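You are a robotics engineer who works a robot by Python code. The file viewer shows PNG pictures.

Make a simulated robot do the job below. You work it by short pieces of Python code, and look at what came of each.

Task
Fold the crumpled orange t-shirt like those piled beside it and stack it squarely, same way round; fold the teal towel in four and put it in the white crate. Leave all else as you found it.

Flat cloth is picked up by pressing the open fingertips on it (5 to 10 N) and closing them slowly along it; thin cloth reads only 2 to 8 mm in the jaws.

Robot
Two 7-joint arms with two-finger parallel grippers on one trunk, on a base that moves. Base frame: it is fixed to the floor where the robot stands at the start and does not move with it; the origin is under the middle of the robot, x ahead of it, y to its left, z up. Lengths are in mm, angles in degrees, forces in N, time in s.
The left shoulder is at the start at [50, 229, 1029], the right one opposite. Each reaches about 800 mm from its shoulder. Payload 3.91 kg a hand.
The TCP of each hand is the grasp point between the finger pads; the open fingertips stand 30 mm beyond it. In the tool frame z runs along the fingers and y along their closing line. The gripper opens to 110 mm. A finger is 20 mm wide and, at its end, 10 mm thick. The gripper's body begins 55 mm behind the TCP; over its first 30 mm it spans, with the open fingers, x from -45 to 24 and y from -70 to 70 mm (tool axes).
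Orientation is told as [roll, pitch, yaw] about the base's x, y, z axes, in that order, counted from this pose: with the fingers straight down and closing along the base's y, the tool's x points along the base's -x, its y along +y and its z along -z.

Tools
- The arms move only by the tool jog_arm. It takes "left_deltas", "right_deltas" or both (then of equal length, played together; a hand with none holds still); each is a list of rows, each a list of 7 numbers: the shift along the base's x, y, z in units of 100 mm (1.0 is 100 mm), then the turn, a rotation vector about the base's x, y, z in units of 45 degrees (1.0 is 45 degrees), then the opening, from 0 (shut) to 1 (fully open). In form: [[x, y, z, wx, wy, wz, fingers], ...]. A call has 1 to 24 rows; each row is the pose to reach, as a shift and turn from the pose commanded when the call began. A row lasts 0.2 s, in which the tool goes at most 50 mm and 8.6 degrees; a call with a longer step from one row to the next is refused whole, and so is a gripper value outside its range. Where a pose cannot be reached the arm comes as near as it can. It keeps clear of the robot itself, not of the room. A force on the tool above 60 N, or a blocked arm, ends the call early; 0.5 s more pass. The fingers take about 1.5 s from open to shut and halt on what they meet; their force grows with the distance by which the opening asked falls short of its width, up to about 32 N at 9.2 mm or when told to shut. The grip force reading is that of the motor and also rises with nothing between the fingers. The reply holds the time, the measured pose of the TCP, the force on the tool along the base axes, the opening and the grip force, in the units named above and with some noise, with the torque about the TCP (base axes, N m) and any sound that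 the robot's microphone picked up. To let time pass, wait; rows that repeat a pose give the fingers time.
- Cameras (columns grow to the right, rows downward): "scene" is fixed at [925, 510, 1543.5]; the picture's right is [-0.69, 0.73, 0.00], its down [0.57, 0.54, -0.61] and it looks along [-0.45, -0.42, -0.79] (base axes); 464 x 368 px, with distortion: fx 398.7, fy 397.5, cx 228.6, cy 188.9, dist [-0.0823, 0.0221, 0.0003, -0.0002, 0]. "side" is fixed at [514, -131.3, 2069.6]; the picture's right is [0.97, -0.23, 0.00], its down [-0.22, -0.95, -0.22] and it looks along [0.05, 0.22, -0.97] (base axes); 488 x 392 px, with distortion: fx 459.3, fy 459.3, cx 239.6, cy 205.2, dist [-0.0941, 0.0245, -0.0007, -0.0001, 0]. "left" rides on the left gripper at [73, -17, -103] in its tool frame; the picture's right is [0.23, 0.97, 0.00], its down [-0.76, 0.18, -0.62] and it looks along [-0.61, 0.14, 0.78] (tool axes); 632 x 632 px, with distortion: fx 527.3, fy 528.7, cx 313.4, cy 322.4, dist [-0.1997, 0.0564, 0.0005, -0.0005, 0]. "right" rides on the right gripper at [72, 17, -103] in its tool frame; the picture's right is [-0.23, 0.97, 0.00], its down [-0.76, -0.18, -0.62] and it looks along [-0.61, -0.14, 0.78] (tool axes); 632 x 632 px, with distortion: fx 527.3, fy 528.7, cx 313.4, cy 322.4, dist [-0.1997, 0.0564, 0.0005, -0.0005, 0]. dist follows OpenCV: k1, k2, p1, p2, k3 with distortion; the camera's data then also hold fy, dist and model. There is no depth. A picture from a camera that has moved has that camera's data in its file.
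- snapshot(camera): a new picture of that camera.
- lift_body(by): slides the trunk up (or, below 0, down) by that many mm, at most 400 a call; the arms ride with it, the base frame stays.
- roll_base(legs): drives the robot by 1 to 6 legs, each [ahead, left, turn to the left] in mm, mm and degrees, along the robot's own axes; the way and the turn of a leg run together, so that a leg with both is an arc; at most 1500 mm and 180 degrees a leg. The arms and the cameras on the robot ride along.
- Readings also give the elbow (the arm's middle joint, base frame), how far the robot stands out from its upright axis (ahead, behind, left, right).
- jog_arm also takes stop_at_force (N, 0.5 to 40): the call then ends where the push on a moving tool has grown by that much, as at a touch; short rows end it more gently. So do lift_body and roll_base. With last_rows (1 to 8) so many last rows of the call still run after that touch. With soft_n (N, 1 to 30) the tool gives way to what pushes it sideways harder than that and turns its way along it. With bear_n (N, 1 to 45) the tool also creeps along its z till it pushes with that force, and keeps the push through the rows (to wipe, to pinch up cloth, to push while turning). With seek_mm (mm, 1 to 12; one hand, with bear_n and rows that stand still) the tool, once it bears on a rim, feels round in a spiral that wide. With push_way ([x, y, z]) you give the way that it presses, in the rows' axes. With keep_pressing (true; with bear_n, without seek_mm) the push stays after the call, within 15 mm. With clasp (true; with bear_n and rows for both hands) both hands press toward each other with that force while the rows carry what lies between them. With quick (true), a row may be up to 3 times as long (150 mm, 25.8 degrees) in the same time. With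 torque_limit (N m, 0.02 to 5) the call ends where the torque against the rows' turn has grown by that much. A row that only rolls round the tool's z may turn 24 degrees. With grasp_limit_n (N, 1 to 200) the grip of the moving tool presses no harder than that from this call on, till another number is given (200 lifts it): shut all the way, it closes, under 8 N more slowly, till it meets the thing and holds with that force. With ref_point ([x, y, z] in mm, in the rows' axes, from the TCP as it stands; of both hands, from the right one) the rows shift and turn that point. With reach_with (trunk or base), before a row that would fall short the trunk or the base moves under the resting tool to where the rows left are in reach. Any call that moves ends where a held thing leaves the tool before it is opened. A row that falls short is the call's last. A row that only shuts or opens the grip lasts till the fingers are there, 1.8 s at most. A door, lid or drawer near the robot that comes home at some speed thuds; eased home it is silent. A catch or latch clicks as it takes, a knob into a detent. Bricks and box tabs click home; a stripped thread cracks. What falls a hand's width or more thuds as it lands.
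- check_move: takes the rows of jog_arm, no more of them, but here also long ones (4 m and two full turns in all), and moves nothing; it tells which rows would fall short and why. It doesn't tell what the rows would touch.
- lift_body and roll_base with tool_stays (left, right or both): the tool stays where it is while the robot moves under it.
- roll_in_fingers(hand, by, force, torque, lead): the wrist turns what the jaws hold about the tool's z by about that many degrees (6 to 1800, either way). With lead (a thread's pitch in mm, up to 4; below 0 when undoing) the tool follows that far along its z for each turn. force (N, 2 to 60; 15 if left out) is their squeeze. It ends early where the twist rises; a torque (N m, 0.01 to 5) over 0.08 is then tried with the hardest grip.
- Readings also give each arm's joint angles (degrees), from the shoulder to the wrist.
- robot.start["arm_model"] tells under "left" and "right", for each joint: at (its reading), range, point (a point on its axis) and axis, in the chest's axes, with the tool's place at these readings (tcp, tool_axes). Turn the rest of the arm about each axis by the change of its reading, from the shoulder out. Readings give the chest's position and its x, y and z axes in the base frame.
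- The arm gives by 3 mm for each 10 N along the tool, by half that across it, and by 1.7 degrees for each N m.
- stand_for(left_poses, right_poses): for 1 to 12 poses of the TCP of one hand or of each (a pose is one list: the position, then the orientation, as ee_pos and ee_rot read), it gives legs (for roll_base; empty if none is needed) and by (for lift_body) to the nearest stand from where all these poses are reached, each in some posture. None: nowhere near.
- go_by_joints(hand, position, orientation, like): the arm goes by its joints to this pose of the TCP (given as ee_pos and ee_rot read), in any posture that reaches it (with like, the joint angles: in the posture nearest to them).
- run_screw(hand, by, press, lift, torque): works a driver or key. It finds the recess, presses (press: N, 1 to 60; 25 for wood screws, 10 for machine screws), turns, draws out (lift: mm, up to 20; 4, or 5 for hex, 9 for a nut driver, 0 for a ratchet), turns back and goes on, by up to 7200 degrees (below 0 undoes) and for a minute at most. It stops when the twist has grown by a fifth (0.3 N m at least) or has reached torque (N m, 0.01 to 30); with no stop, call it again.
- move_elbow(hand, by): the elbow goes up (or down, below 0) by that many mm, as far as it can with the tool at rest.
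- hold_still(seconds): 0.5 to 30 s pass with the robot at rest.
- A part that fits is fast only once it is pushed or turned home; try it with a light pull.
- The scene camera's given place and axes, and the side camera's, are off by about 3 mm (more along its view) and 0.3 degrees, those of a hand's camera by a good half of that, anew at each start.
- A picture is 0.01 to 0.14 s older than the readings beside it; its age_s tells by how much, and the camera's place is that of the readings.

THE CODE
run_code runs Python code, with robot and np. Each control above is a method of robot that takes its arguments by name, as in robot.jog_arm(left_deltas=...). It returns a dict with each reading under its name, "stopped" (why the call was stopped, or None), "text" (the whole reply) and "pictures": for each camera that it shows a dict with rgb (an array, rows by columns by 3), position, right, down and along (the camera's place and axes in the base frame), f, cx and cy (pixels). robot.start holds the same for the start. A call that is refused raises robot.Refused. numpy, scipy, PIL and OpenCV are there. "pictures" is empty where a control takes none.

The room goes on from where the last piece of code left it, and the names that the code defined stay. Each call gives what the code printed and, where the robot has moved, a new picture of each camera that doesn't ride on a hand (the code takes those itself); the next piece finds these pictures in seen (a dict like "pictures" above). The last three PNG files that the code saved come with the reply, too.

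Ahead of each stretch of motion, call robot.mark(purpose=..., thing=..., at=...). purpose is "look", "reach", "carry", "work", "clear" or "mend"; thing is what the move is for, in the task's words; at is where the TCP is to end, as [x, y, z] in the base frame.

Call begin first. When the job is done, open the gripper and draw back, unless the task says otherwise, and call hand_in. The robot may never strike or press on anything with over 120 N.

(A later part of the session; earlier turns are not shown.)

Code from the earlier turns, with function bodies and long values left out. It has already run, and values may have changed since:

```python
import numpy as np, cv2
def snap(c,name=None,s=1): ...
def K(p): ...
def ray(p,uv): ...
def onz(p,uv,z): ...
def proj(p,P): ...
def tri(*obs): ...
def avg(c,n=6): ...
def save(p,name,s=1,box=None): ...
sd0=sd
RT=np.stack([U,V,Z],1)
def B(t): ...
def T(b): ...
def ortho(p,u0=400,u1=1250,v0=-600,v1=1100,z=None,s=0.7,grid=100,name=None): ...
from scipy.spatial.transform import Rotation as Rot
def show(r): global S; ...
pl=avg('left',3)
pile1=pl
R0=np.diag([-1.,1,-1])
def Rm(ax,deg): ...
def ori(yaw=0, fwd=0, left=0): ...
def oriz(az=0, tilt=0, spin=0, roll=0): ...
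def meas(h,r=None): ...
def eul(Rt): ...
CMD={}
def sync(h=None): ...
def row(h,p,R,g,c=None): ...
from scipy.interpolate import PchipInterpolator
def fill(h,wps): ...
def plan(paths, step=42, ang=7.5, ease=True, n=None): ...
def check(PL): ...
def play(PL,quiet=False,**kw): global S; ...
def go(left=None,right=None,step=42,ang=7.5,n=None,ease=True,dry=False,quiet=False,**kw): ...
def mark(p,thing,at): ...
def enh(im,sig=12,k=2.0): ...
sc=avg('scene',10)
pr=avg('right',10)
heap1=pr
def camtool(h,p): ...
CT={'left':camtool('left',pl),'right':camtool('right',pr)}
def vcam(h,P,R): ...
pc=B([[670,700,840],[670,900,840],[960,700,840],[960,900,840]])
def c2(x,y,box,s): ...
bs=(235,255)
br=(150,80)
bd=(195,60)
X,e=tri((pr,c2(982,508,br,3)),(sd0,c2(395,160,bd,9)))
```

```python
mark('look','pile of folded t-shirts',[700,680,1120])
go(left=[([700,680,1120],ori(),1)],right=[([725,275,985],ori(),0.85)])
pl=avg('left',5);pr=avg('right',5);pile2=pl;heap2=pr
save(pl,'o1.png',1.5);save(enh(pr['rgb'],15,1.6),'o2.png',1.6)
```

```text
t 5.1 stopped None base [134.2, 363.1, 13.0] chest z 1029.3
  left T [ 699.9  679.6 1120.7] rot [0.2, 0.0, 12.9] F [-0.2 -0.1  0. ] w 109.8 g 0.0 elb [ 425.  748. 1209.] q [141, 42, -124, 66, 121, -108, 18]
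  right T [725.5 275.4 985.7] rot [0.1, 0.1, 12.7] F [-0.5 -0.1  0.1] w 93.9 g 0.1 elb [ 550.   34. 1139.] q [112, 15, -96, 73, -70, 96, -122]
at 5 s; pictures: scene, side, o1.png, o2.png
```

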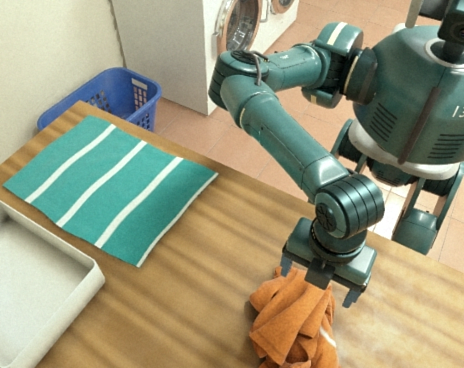

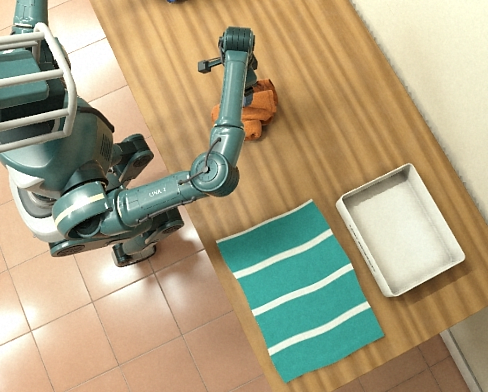

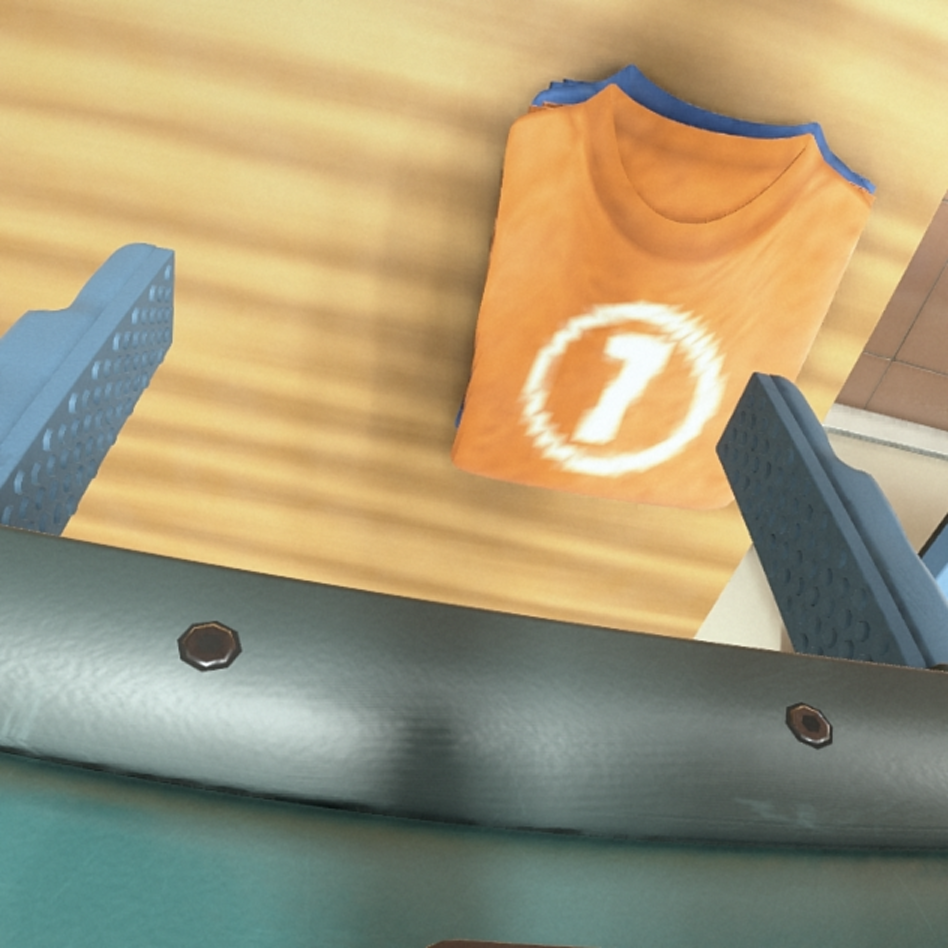

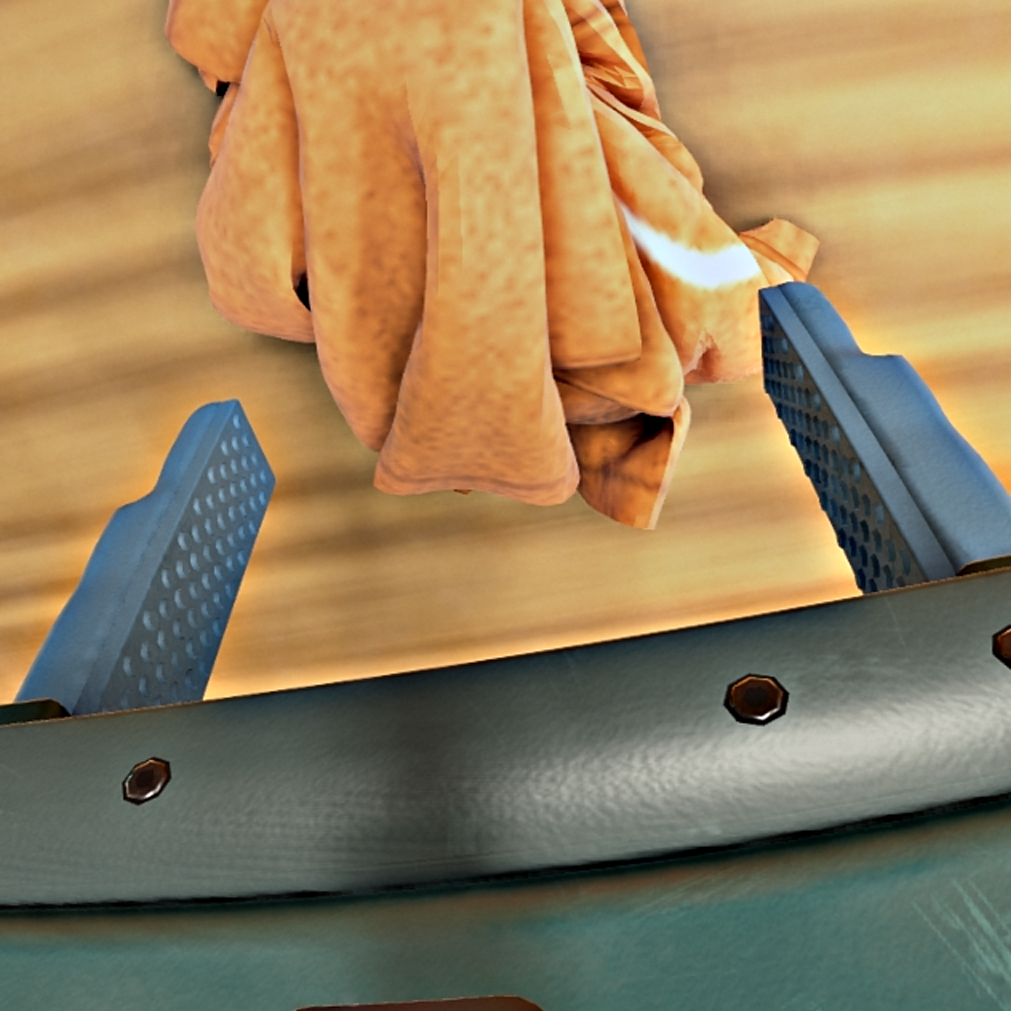

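```python
def t2(p,a,sa,q,b,sb,ba=(0,0),bb=(0,0)):
    X,e=tri((p,c2(*a,ba,sa)),(q,c2(*b,bb,sb)));return T(X).round(1),e
for n,a,b in [('hpsR',(516,216),(612,83)),('hpsL',(756,266),(810,134)),('blueR',(543,186),(632,65)),('blueL',(765,248),(817,123)),('7',(598,488),(672,344)),('7b',(490,582),(573,438)),('neck',(615,368),(690,222)),('cornerL',(828,333),(875,196))]:
    print(n,t2(pile1,a,1.5,pile2,b,1.5))
for n,a,b in [('hemR',(342,860),(375,485)),('hem2',(712,720),(640,356)),('tip',(730,933),(652,527)),('tip2',(780,752),(685,398)),('col',(982,508),(820,241)),('col2',(925,483),(778,219))]:
    print(n,t2(heap1,a,3,heap2,b,1.6,ba=br))
ortho(pile2,600,1000,620,1020,z=845,s=2.2,grid=50,name='o1.png')
```

```text
hpsR (array([685.1, 746.5, 823.7]), [0.0, 0.0])
hpsL (array([680.8, 855.8, 818.5]), [0.4, 0.4])
blueR (array([676.6, 757.8, 801.5]), [0.4, 0.4])
blueL (array([675.9, 863.6, 804. ]), [0.0, 0.0])
7 (array([815.2, 827.4, 821.3]), [0.1, 0.1])
7b (array([886.9, 787.9, 830.2]), [0.4, 0.4])
neck (array([741. , 808.1, 828.6]), [0.7, 0.7])
cornerL (array([698.9, 900.7, 826.5]), [0.5, 0.5])
hemR (array([814.8, 208.3, 850. ]), [0.3, 0.3])
hem2 (array([772.4, 304.7, 873.9]), [0.0, 0.0])
tip (array([831.4, 300. , 879.5]), [0.1, 0.1])
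tip2 (array([803.1, 318.6, 852. ]), [0.1, 0.1])
col (array([778.2, 379.5, 804.3]), [0.2, 0.2])
col2 (array([767.2, 365.1, 805.3]), [0.5, 0.5])
at 5 s; pictures: o1.png
```

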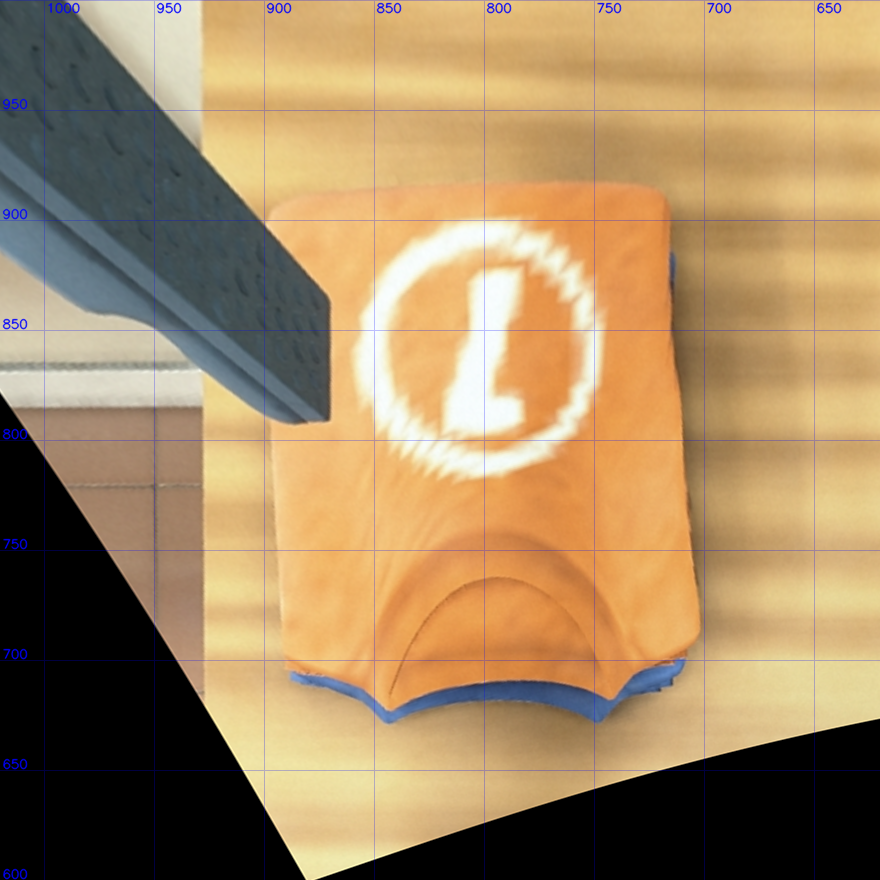

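```python
PILE=dict(u0=680,u1=927,v=805,z=830,ang=2.5)
Lw=[([640,600,1090],oriz(-40,15),1),([620,570,1030],oriz(-70,45),1)]
Rw=[([797,246,925],ori(-10),0.72),([800,246,872],ori(-10),0.72)]
go(left=Lw,right=Rw,dry=True)
print(robot.check_move(right_deltas=[row('right',[760,230,1100],ori(-5,25),0),row('right',[690,200,1400],ori(0,70),0)])['text'])
```

```text
13 rows: every row is in reach
every row is in reach
at 5 s; pictures: scene, side
```

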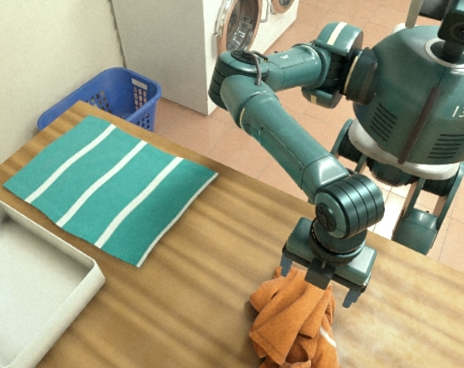

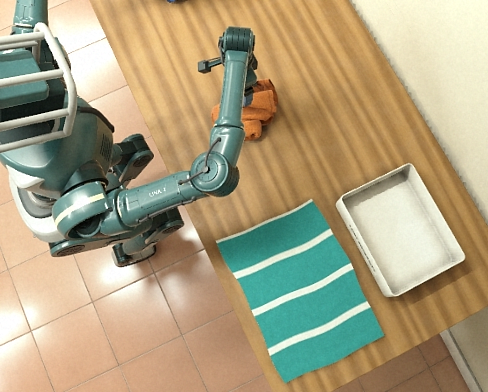

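```python
mark('reach','orange t-shirt',[800,246,872])
go(left=Lw,right=Rw)
def grip(left=None,right=None,n=1,**kw):
    PL={}
    for h,g in(('left',left),('right',right)):
        if g is not None: PL[h]=[[CMD[h][0],CMD[h][1],CMD[h][2]+(g-CMD[h][2])*(i+1)/n] for i in range(n)]
    return play(PL,**kw)
grip(right=0)
save(avg('right',2),'o1.png');save(avg('left',2),'o2.png')
```

```text
t 8.2 stopped None base [134.3, 363.1, 13.0] chest z 1028.6
  left T [ 620.1  570.1 1030.5] rot [0.1, -45.0, -57.3] F [ 0.2 -0.9 -0.2] w 109.8 g 0.0 elb [ 332.  852. 1077.] q [129, 78, -108, 114, 131, -68, -35]
  right T [800.3 246.2 872.6] rot [0.0, 0.0, 2.9] F [-0.4 -0.   0.1] w 78.7 g 0.0 elb [ 570.   53. 1078.] q [100, 12, -104, 57, -75, 86, -126]
t 10.1 stopped None base [134.3, 363.1, 13.0] chest z 1028.6
  left T [ 620.1  570.2 1030.7] rot [0.1, -44.9, -57.2] F [ 0.3 -1.  -0.2] w 109.8 g 0.1 elb [ 332.  852. 1078.] q [129, 78, -108, 114, 131, -68, -35]
  right T [800.3 246.3 872.4] rot [-0.1, 0.0, 2.9] F [-0.2  0.1  0.2] w 8.4 g 21.1 elb [ 571.   53. 1078.] q [100, 12, -104, 57, -76, 86, -126]
at 10 s; pictures: scene, side, o1.png, o2.png
```

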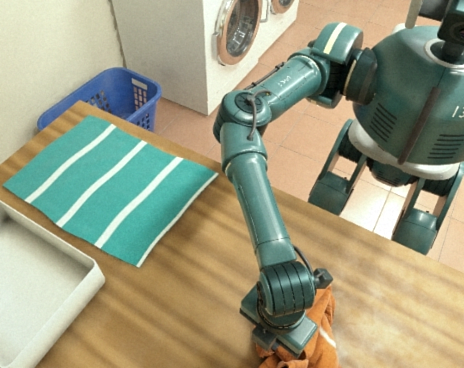

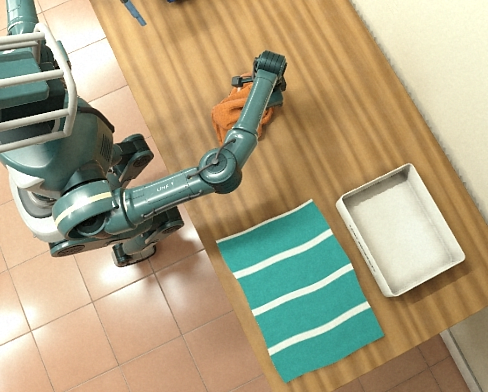

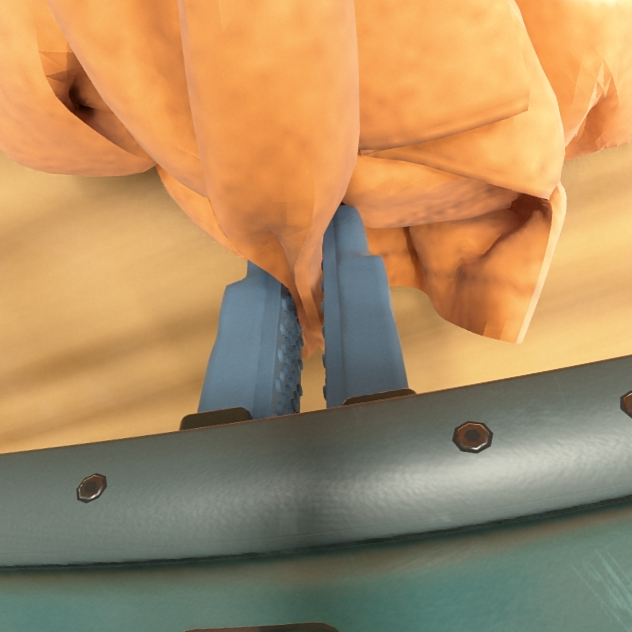

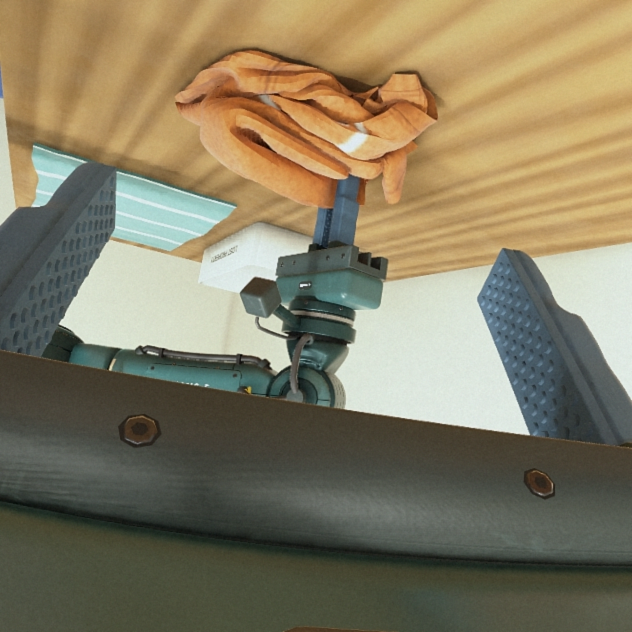

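```python
mark('work','orange t-shirt',[690,220,1400])
go(right=[([760,235,1100],ori(-5,25),0),([690,220,1400],ori(0,70),0)])
def up(p): return p['rgb'][::-1,::-1].copy()
def look(n=3,s=1.5,hands=('left','right')):
    global pl,pr
    if 'left' in hands: pl=avg('left',n);save(up(pl),'L.png',s)
    if 'right' in hands: pr=avg('right',n);save(up(pr),'R.png',s)
import time; time.sleep(1.5)
look(hands=['left']);sc=avg('scene',3);save(sc,'sc.png',2.5)
```

```text
t 13.4 stopped None base [134.3, 363.1, 13.0] chest z 1029.2
  left T [ 620.4  570.1 1030.2] rot [0.1, -44.9, -57.2] F [ 0.1 -0.7  0.1] w 109.8 g 0.1 elb [ 332.  852. 1078.] q [129, 78, -108, 114, 131, -68, -35]
  right T [ 690.6  219.7 1400.5] rot [0.1, -69.7, 12.7] F [-0.5  0.1 -0.7] w 8.0 g 19.9 elb [ 415.    0. 1285.] q [150, 22, -89, 72, -98, 85, -129]
at 18 s; pictures: scene, side, L.png, sc.png
```

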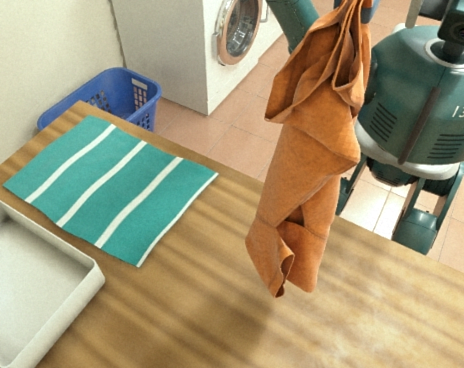

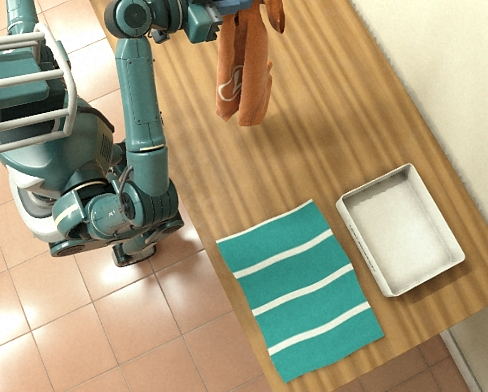

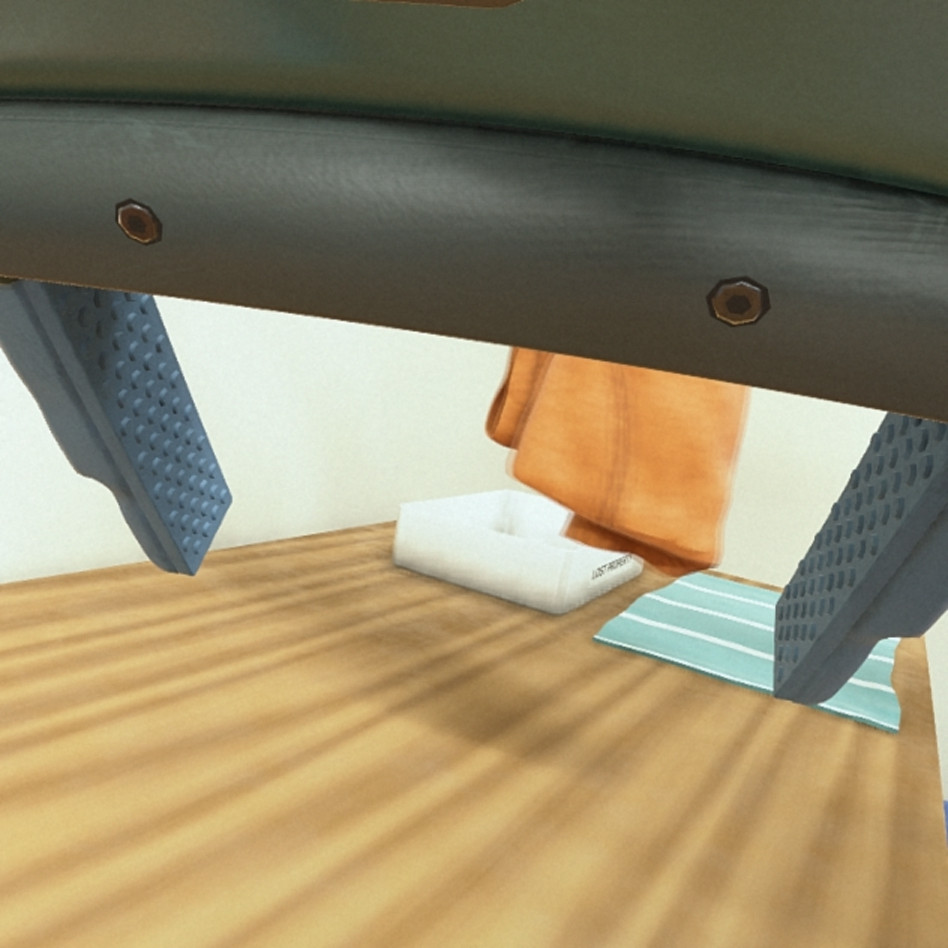

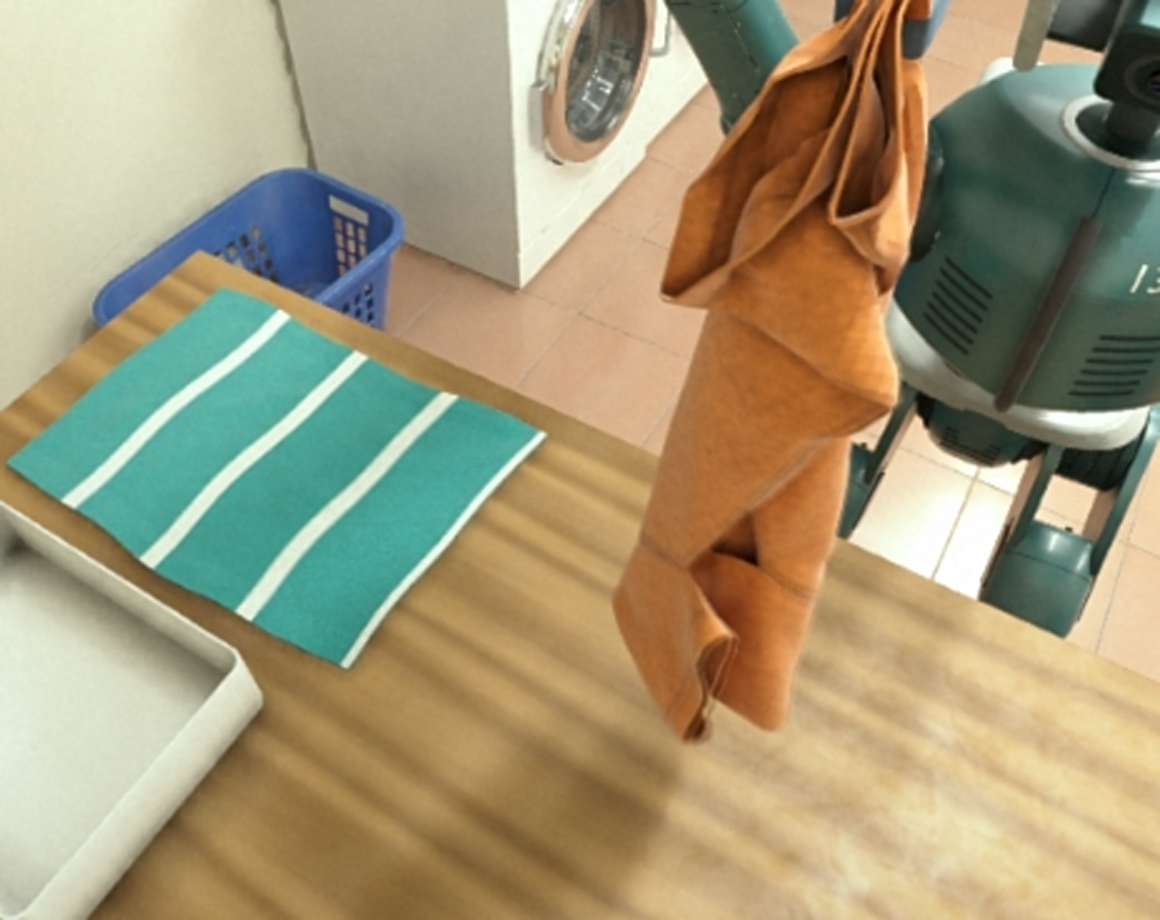

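```python
time.sleep(2.5)
pl=avg('left',4);sc=avg('scene',4);sd=avg('side',4)
save(enh(up(pl),12,1.5),'L.png',4,box=(290,200,530,420))
save(enh(sc['rgb'],8,1.5),'sc.png',7,box=(220,170,360,310))
save(enh(sd['rgb'],8,1.5),'sd.png',7,box=(180,0,310,140))
```

```text
at 18 s; pictures: L.png, sc.png, sd.png
```

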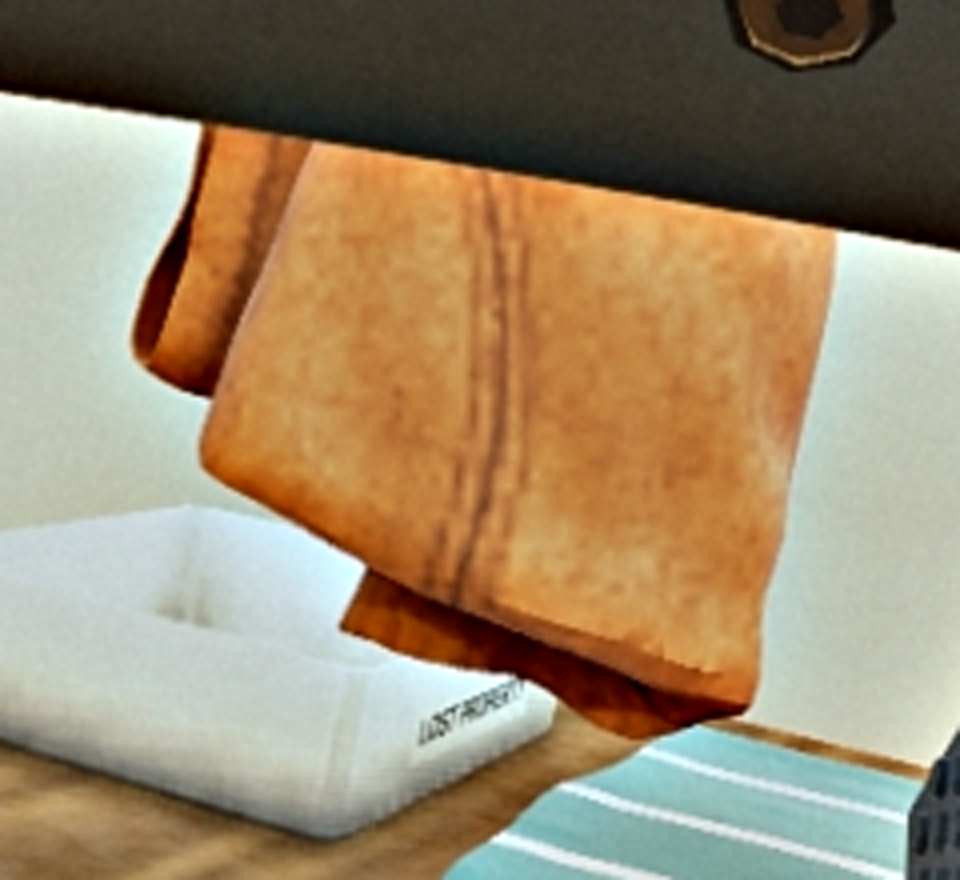

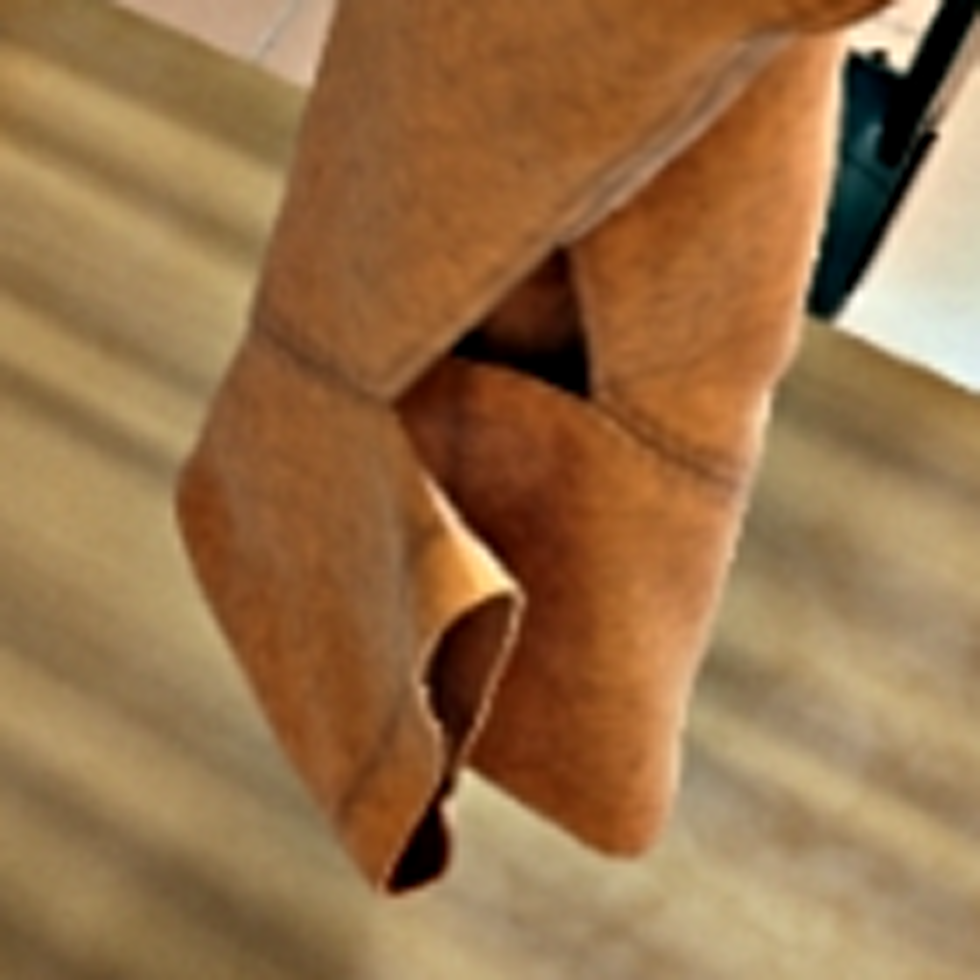

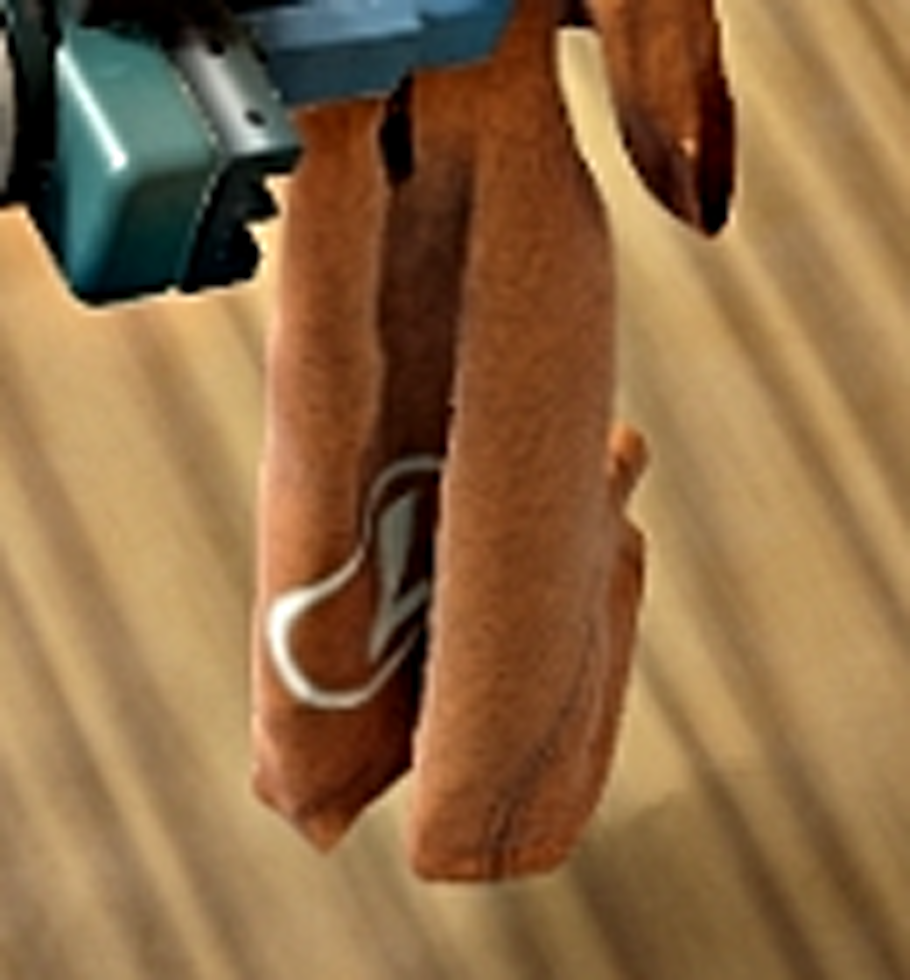

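```python
def Lc(x,y,box,s):  # pixel of an upright crop of a hand picture -> raw pixel
    a,b=c2(x,y,box,s);return (631-a,631-b)
X,e=tri((pl,Lc(203,462,(290,200),4)),(sc,c2(640,855,(220,170),7)));print(T(X).round(),e)
X,e=tri((pl,Lc(650,737,(290,200),4)),(sd,c2(328,850,(180,0),7)));print(T(X).round(),e)
X,e=tri((pl,Lc(752,712,(290,200),4)),(sd,c2(255,790,(180,0),7)));print(T(X).round(),e)
X,e=tri((sc,c2(390,892,(220,170),7)),(sd,c2(630,430,(180,0),7)));print(T(X).round(),e)
Rw=[([860,290,1350],ori(0,65),0),([855,295,1270],ori(0,58),0),([700,295,1100],ori(0,30),0),([570,295,930],ori(0,0),0)]
go(right=Rw,dry=True)
```

```text
[754. 277. 996.] [3.4, 3.4]
[660. 212. 946.] [6.4, 6.4]
[639. 237. 963.] [1.8, 1.8]
[ 805.  250. 1063.] [11.8, 11.8]
19 rows: right hand would fall short: row 5 (row 5: the arm is stretched; short by 6.0 mm and 0.0 degrees; another posture of the arm reaches the last pose; with reach_with the robot looks for a place from which the rows are in reach)
at 18 s; pictures: scene, side
```

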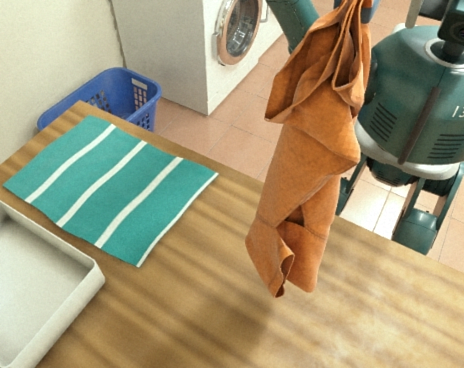

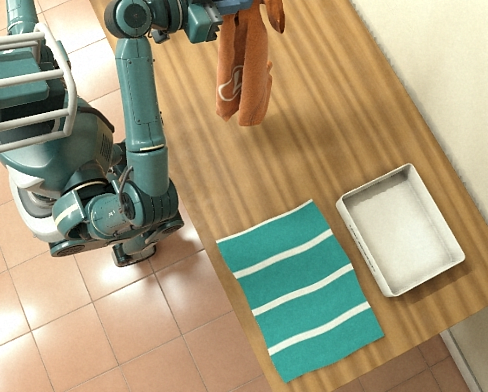

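```python
Rw=[([850,285,1305],ori(0,68),0),([835,295,1240],ori(0,60),0),([700,295,1090],ori(0,30),0),([570,295,930],ori(0,0),0)]
r=go(right=Rw,dry=True)
if 'every row' in r['text']:
    mark('work','orange t-shirt',[570,295,930])
    go(right=Rw,step=36)
    time.sleep(1);look();sd=avg('side',3);ortho(sd,450,1050,0,600,s=1.5,name='o.png')
```

```text
18 rows: every row is in reach
t 22.2 stopped None base [134.3, 363.1, 13.0] chest z 1029.0
  left T [ 620.3  570.  1030.3] rot [0.1, -44.9, -57.2] F [ 0.3 -0.9 -0.1] w 109.8 g 0.1 elb [ 332.  852. 1078.] q [129, 78, -108, 114, 131, -68, -35]
  right T [570.4 295.1 930.2] rot [0.0, 0.0, 12.7] F [-0.3 -0.1 -0.1] w 8.0 g 19.3 elb [ 539.   -4. 1144.] q [113, 22, -97, 112, -69, 84, -92]
at 27 s; pictures: scene, side, L.png, R.png, o.png
```

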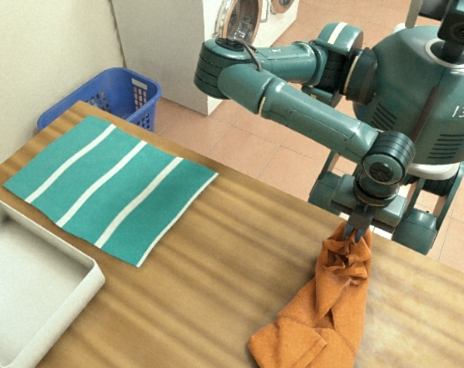

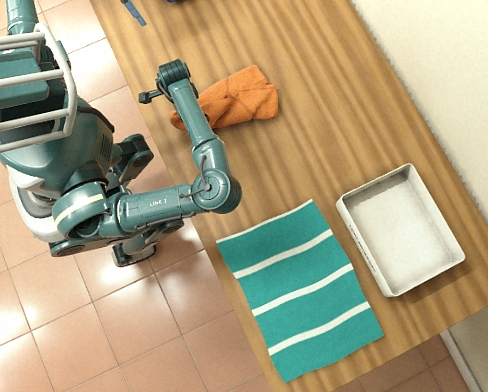

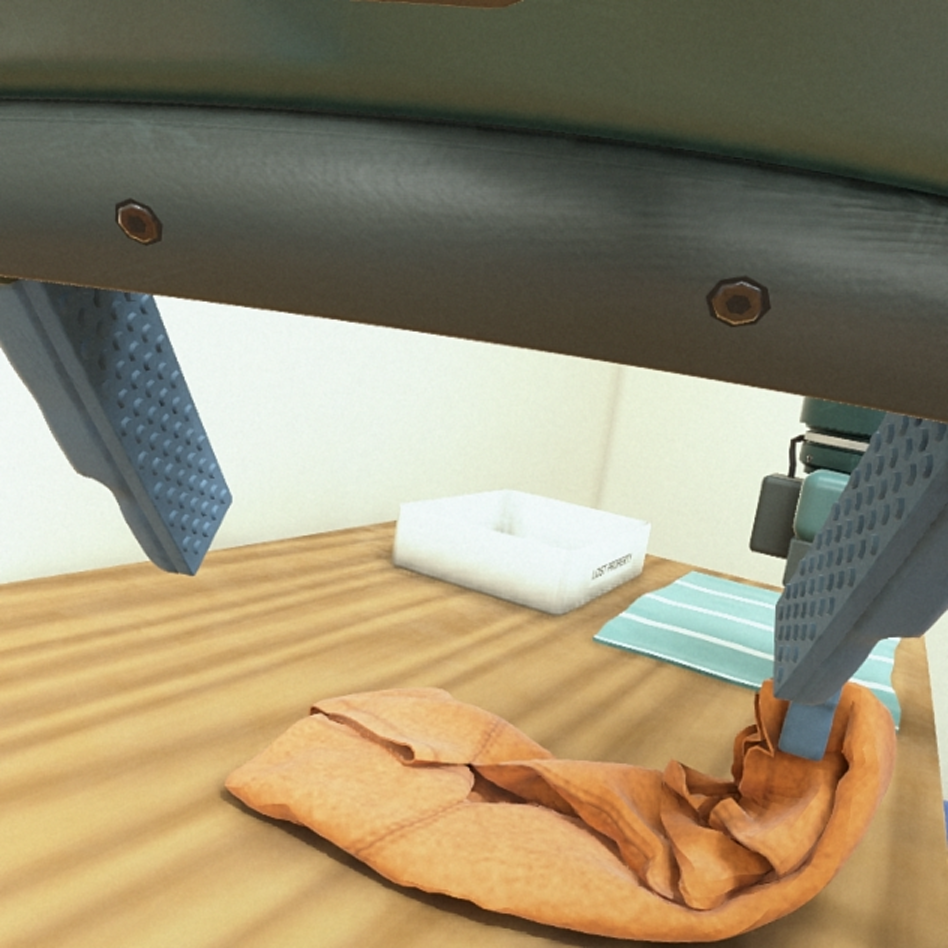

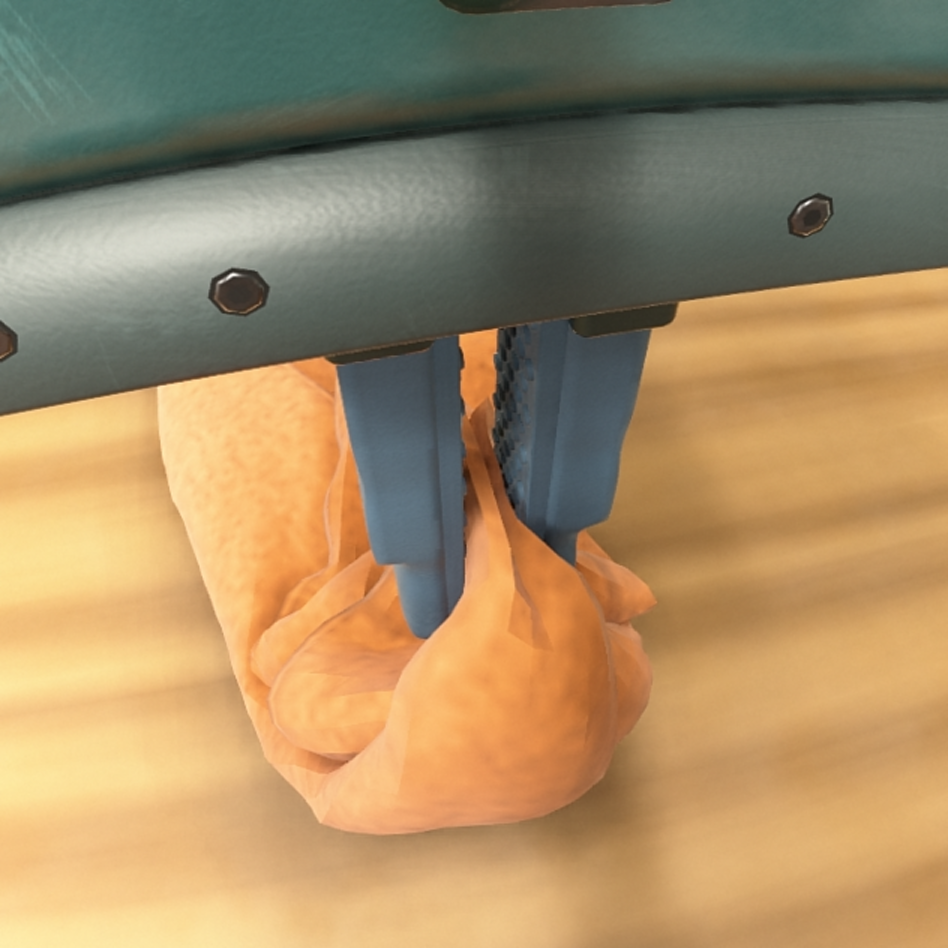

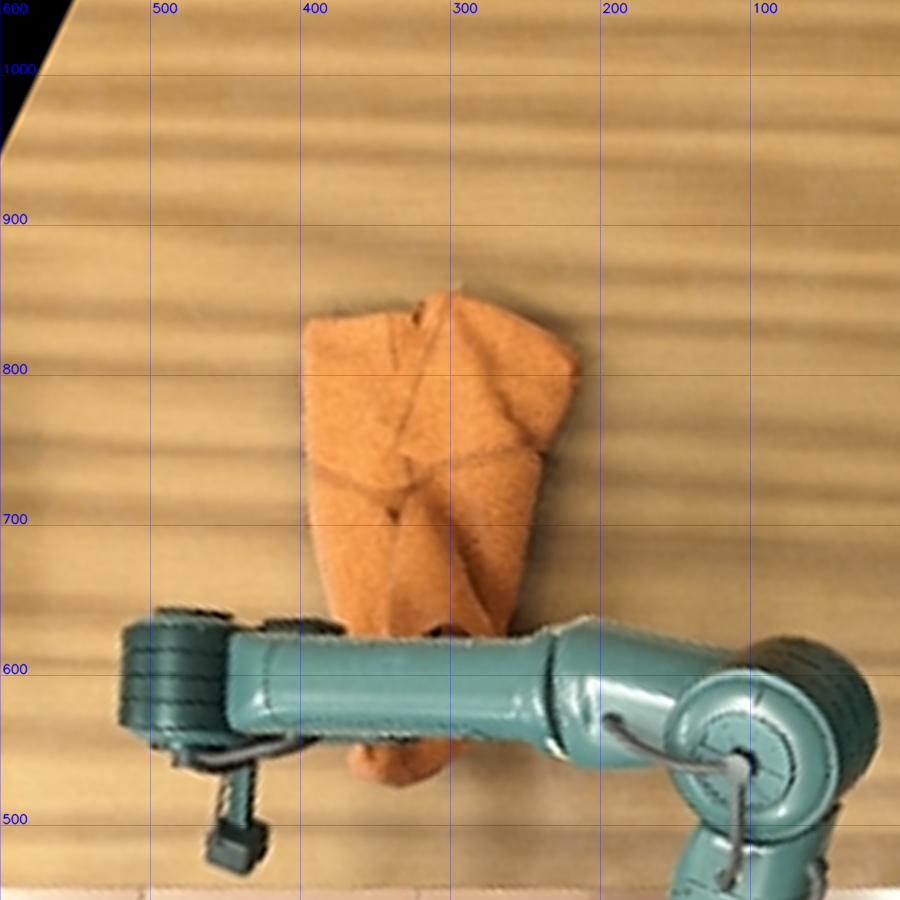

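```python
mark('clear','orange t-shirt',[575,290,990])
grip(right=0.45,quiet=True)
mark('reach','orange t-shirt sleeves',[770,250,990])
go(right=[([585,288,995],ori(0,0),0.45),([765,255,985],ori(10,0),0.5)],
   left=[([650,550,1020],oriz(-70,36),0.9),([760,480,985],oriz(-70,5),0.6)])
look(4);sd=avg('side',3)
```

```text
t 30.1 stopped None base [134.3, 363.1, 13.0] chest z 1029.1
  left T [760.2 480.5 985.5] rot [0.2, -4.9, -57.2] F [ 0.2 -0.3 -0.4] w 65.4 g 0.0 elb [ 512.  673. 1174.] q [122, 26, -117, 73, 123, -84, -31]
  right T [765.1 255.2 984.8] rot [0.0, -0.1, 22.8] F [-0.5 -0.3  0.2] w 55.1 g 0.1 elb [ 556.   44. 1129.] q [109, 13, -96, 62, -73, 98, -141]
at 30 s; pictures: scene, side, L.png, R.png
```

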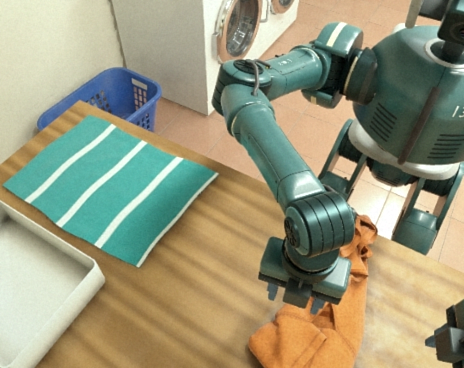

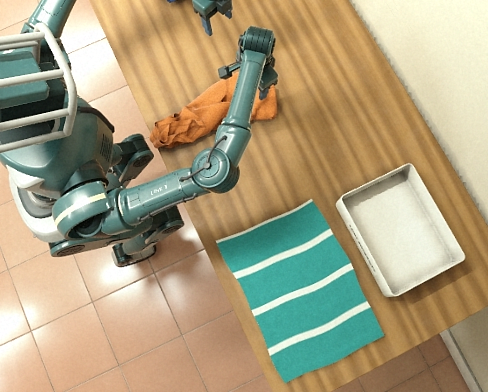

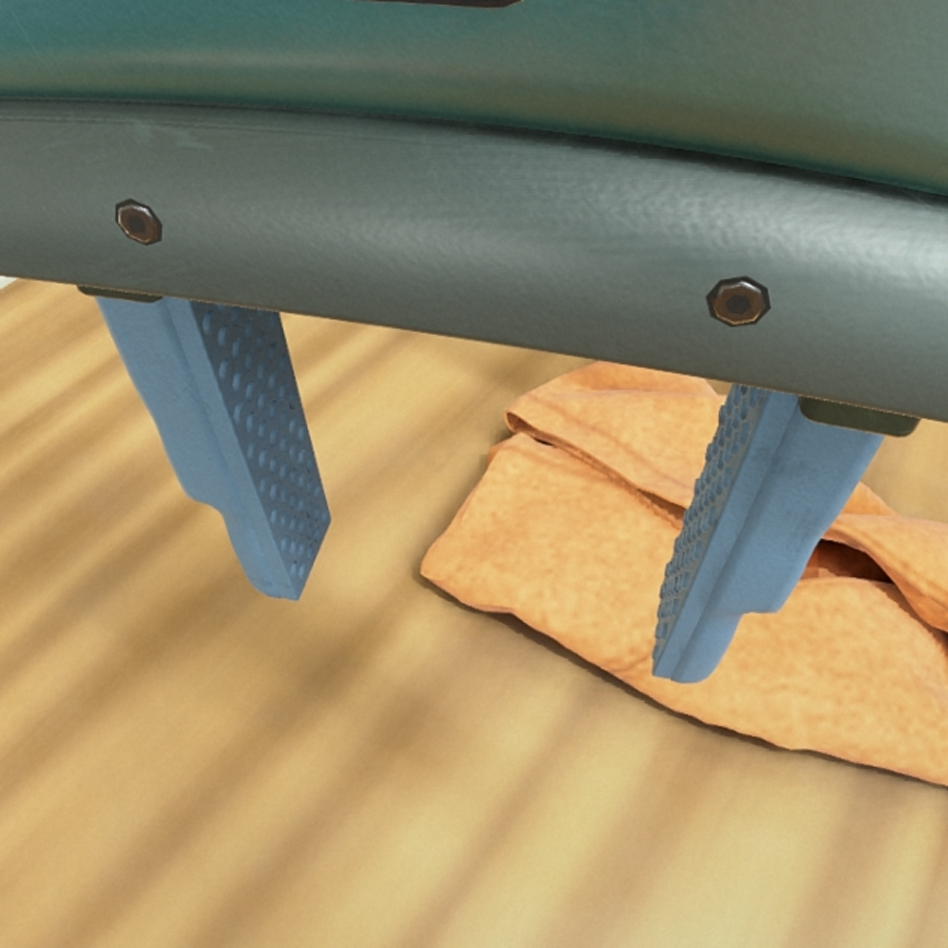

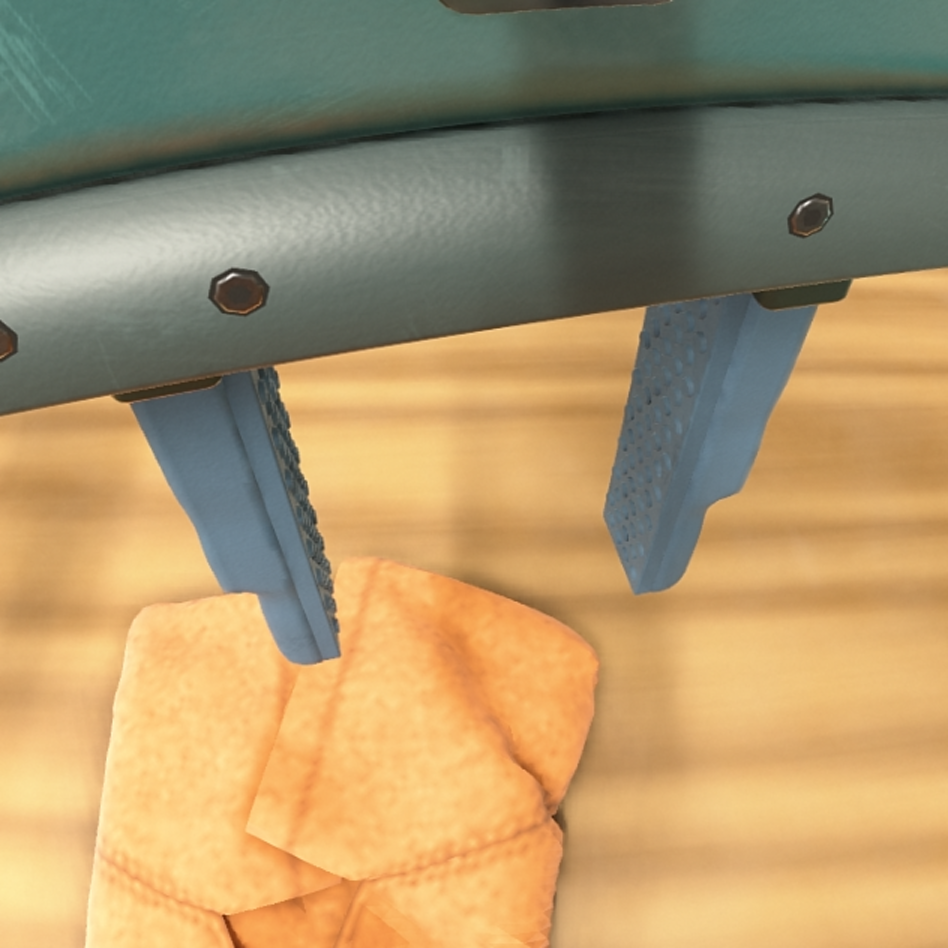

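```python
def LR(a,b,s=1.5):
    X,e=tri((pl,Lc(*a,(0,0),s)),(pr,Lc(*b,(0,0),s)));return T(X).round(1),e
def onT(p,xy,z,s=1.5,box=(0,0)): return T(onz(p,[Lc(*q,box,s) for q in np.array(xy).reshape(-1,2)],z)).round(1)
print('R tip',LR((507,415),(352,560)))
print('L corner',LR((421,572),(138,612)))
print('R corner',LR((600,362),(597,655)))
print('L armpit',LR((893,583),(224,915)))
for z in (830,840):print(z,onT(pl,[(507,415),(520,433),(490,455),(421,572),(685,520),(545,443)],z))
save(enh(up(pl),10,1.8),'L.png',5,box=(270,230,470,420))
ortho(pr,700,900,180,430,z=838,s=4,grid=25,name='o.png')
```

```text
R tip (array([859.8, 299.9, 815.3]), [1.7, 1.7])
L corner (array([846.3, 392.6, 801.1]), [2.0, 2.0])
R corner (array([843.4, 198.5, 777.8]), [10.7, 10.7])
L armpit (array([696.7, 331.5, 861.2]), [25.2, 25.2])
830 [[850.2 314.6 830. ]
 [838.9 321.5 830. ]
 [842.8 340.9 830. ]
 [831.2 409.4 830. ]
 [754.6 327.  830. ]
 [826.3 320.7 830. ]]
840 [[844.9 324.  840. ]
 [834.2 330.6 840. ]
 [837.9 349.2 840. ]
 [826.7 415.  840. ]
 [753.2 335.8 840. ]
 [822.  329.8 840. ]]
at 30 s; pictures: L.png, o.png
```

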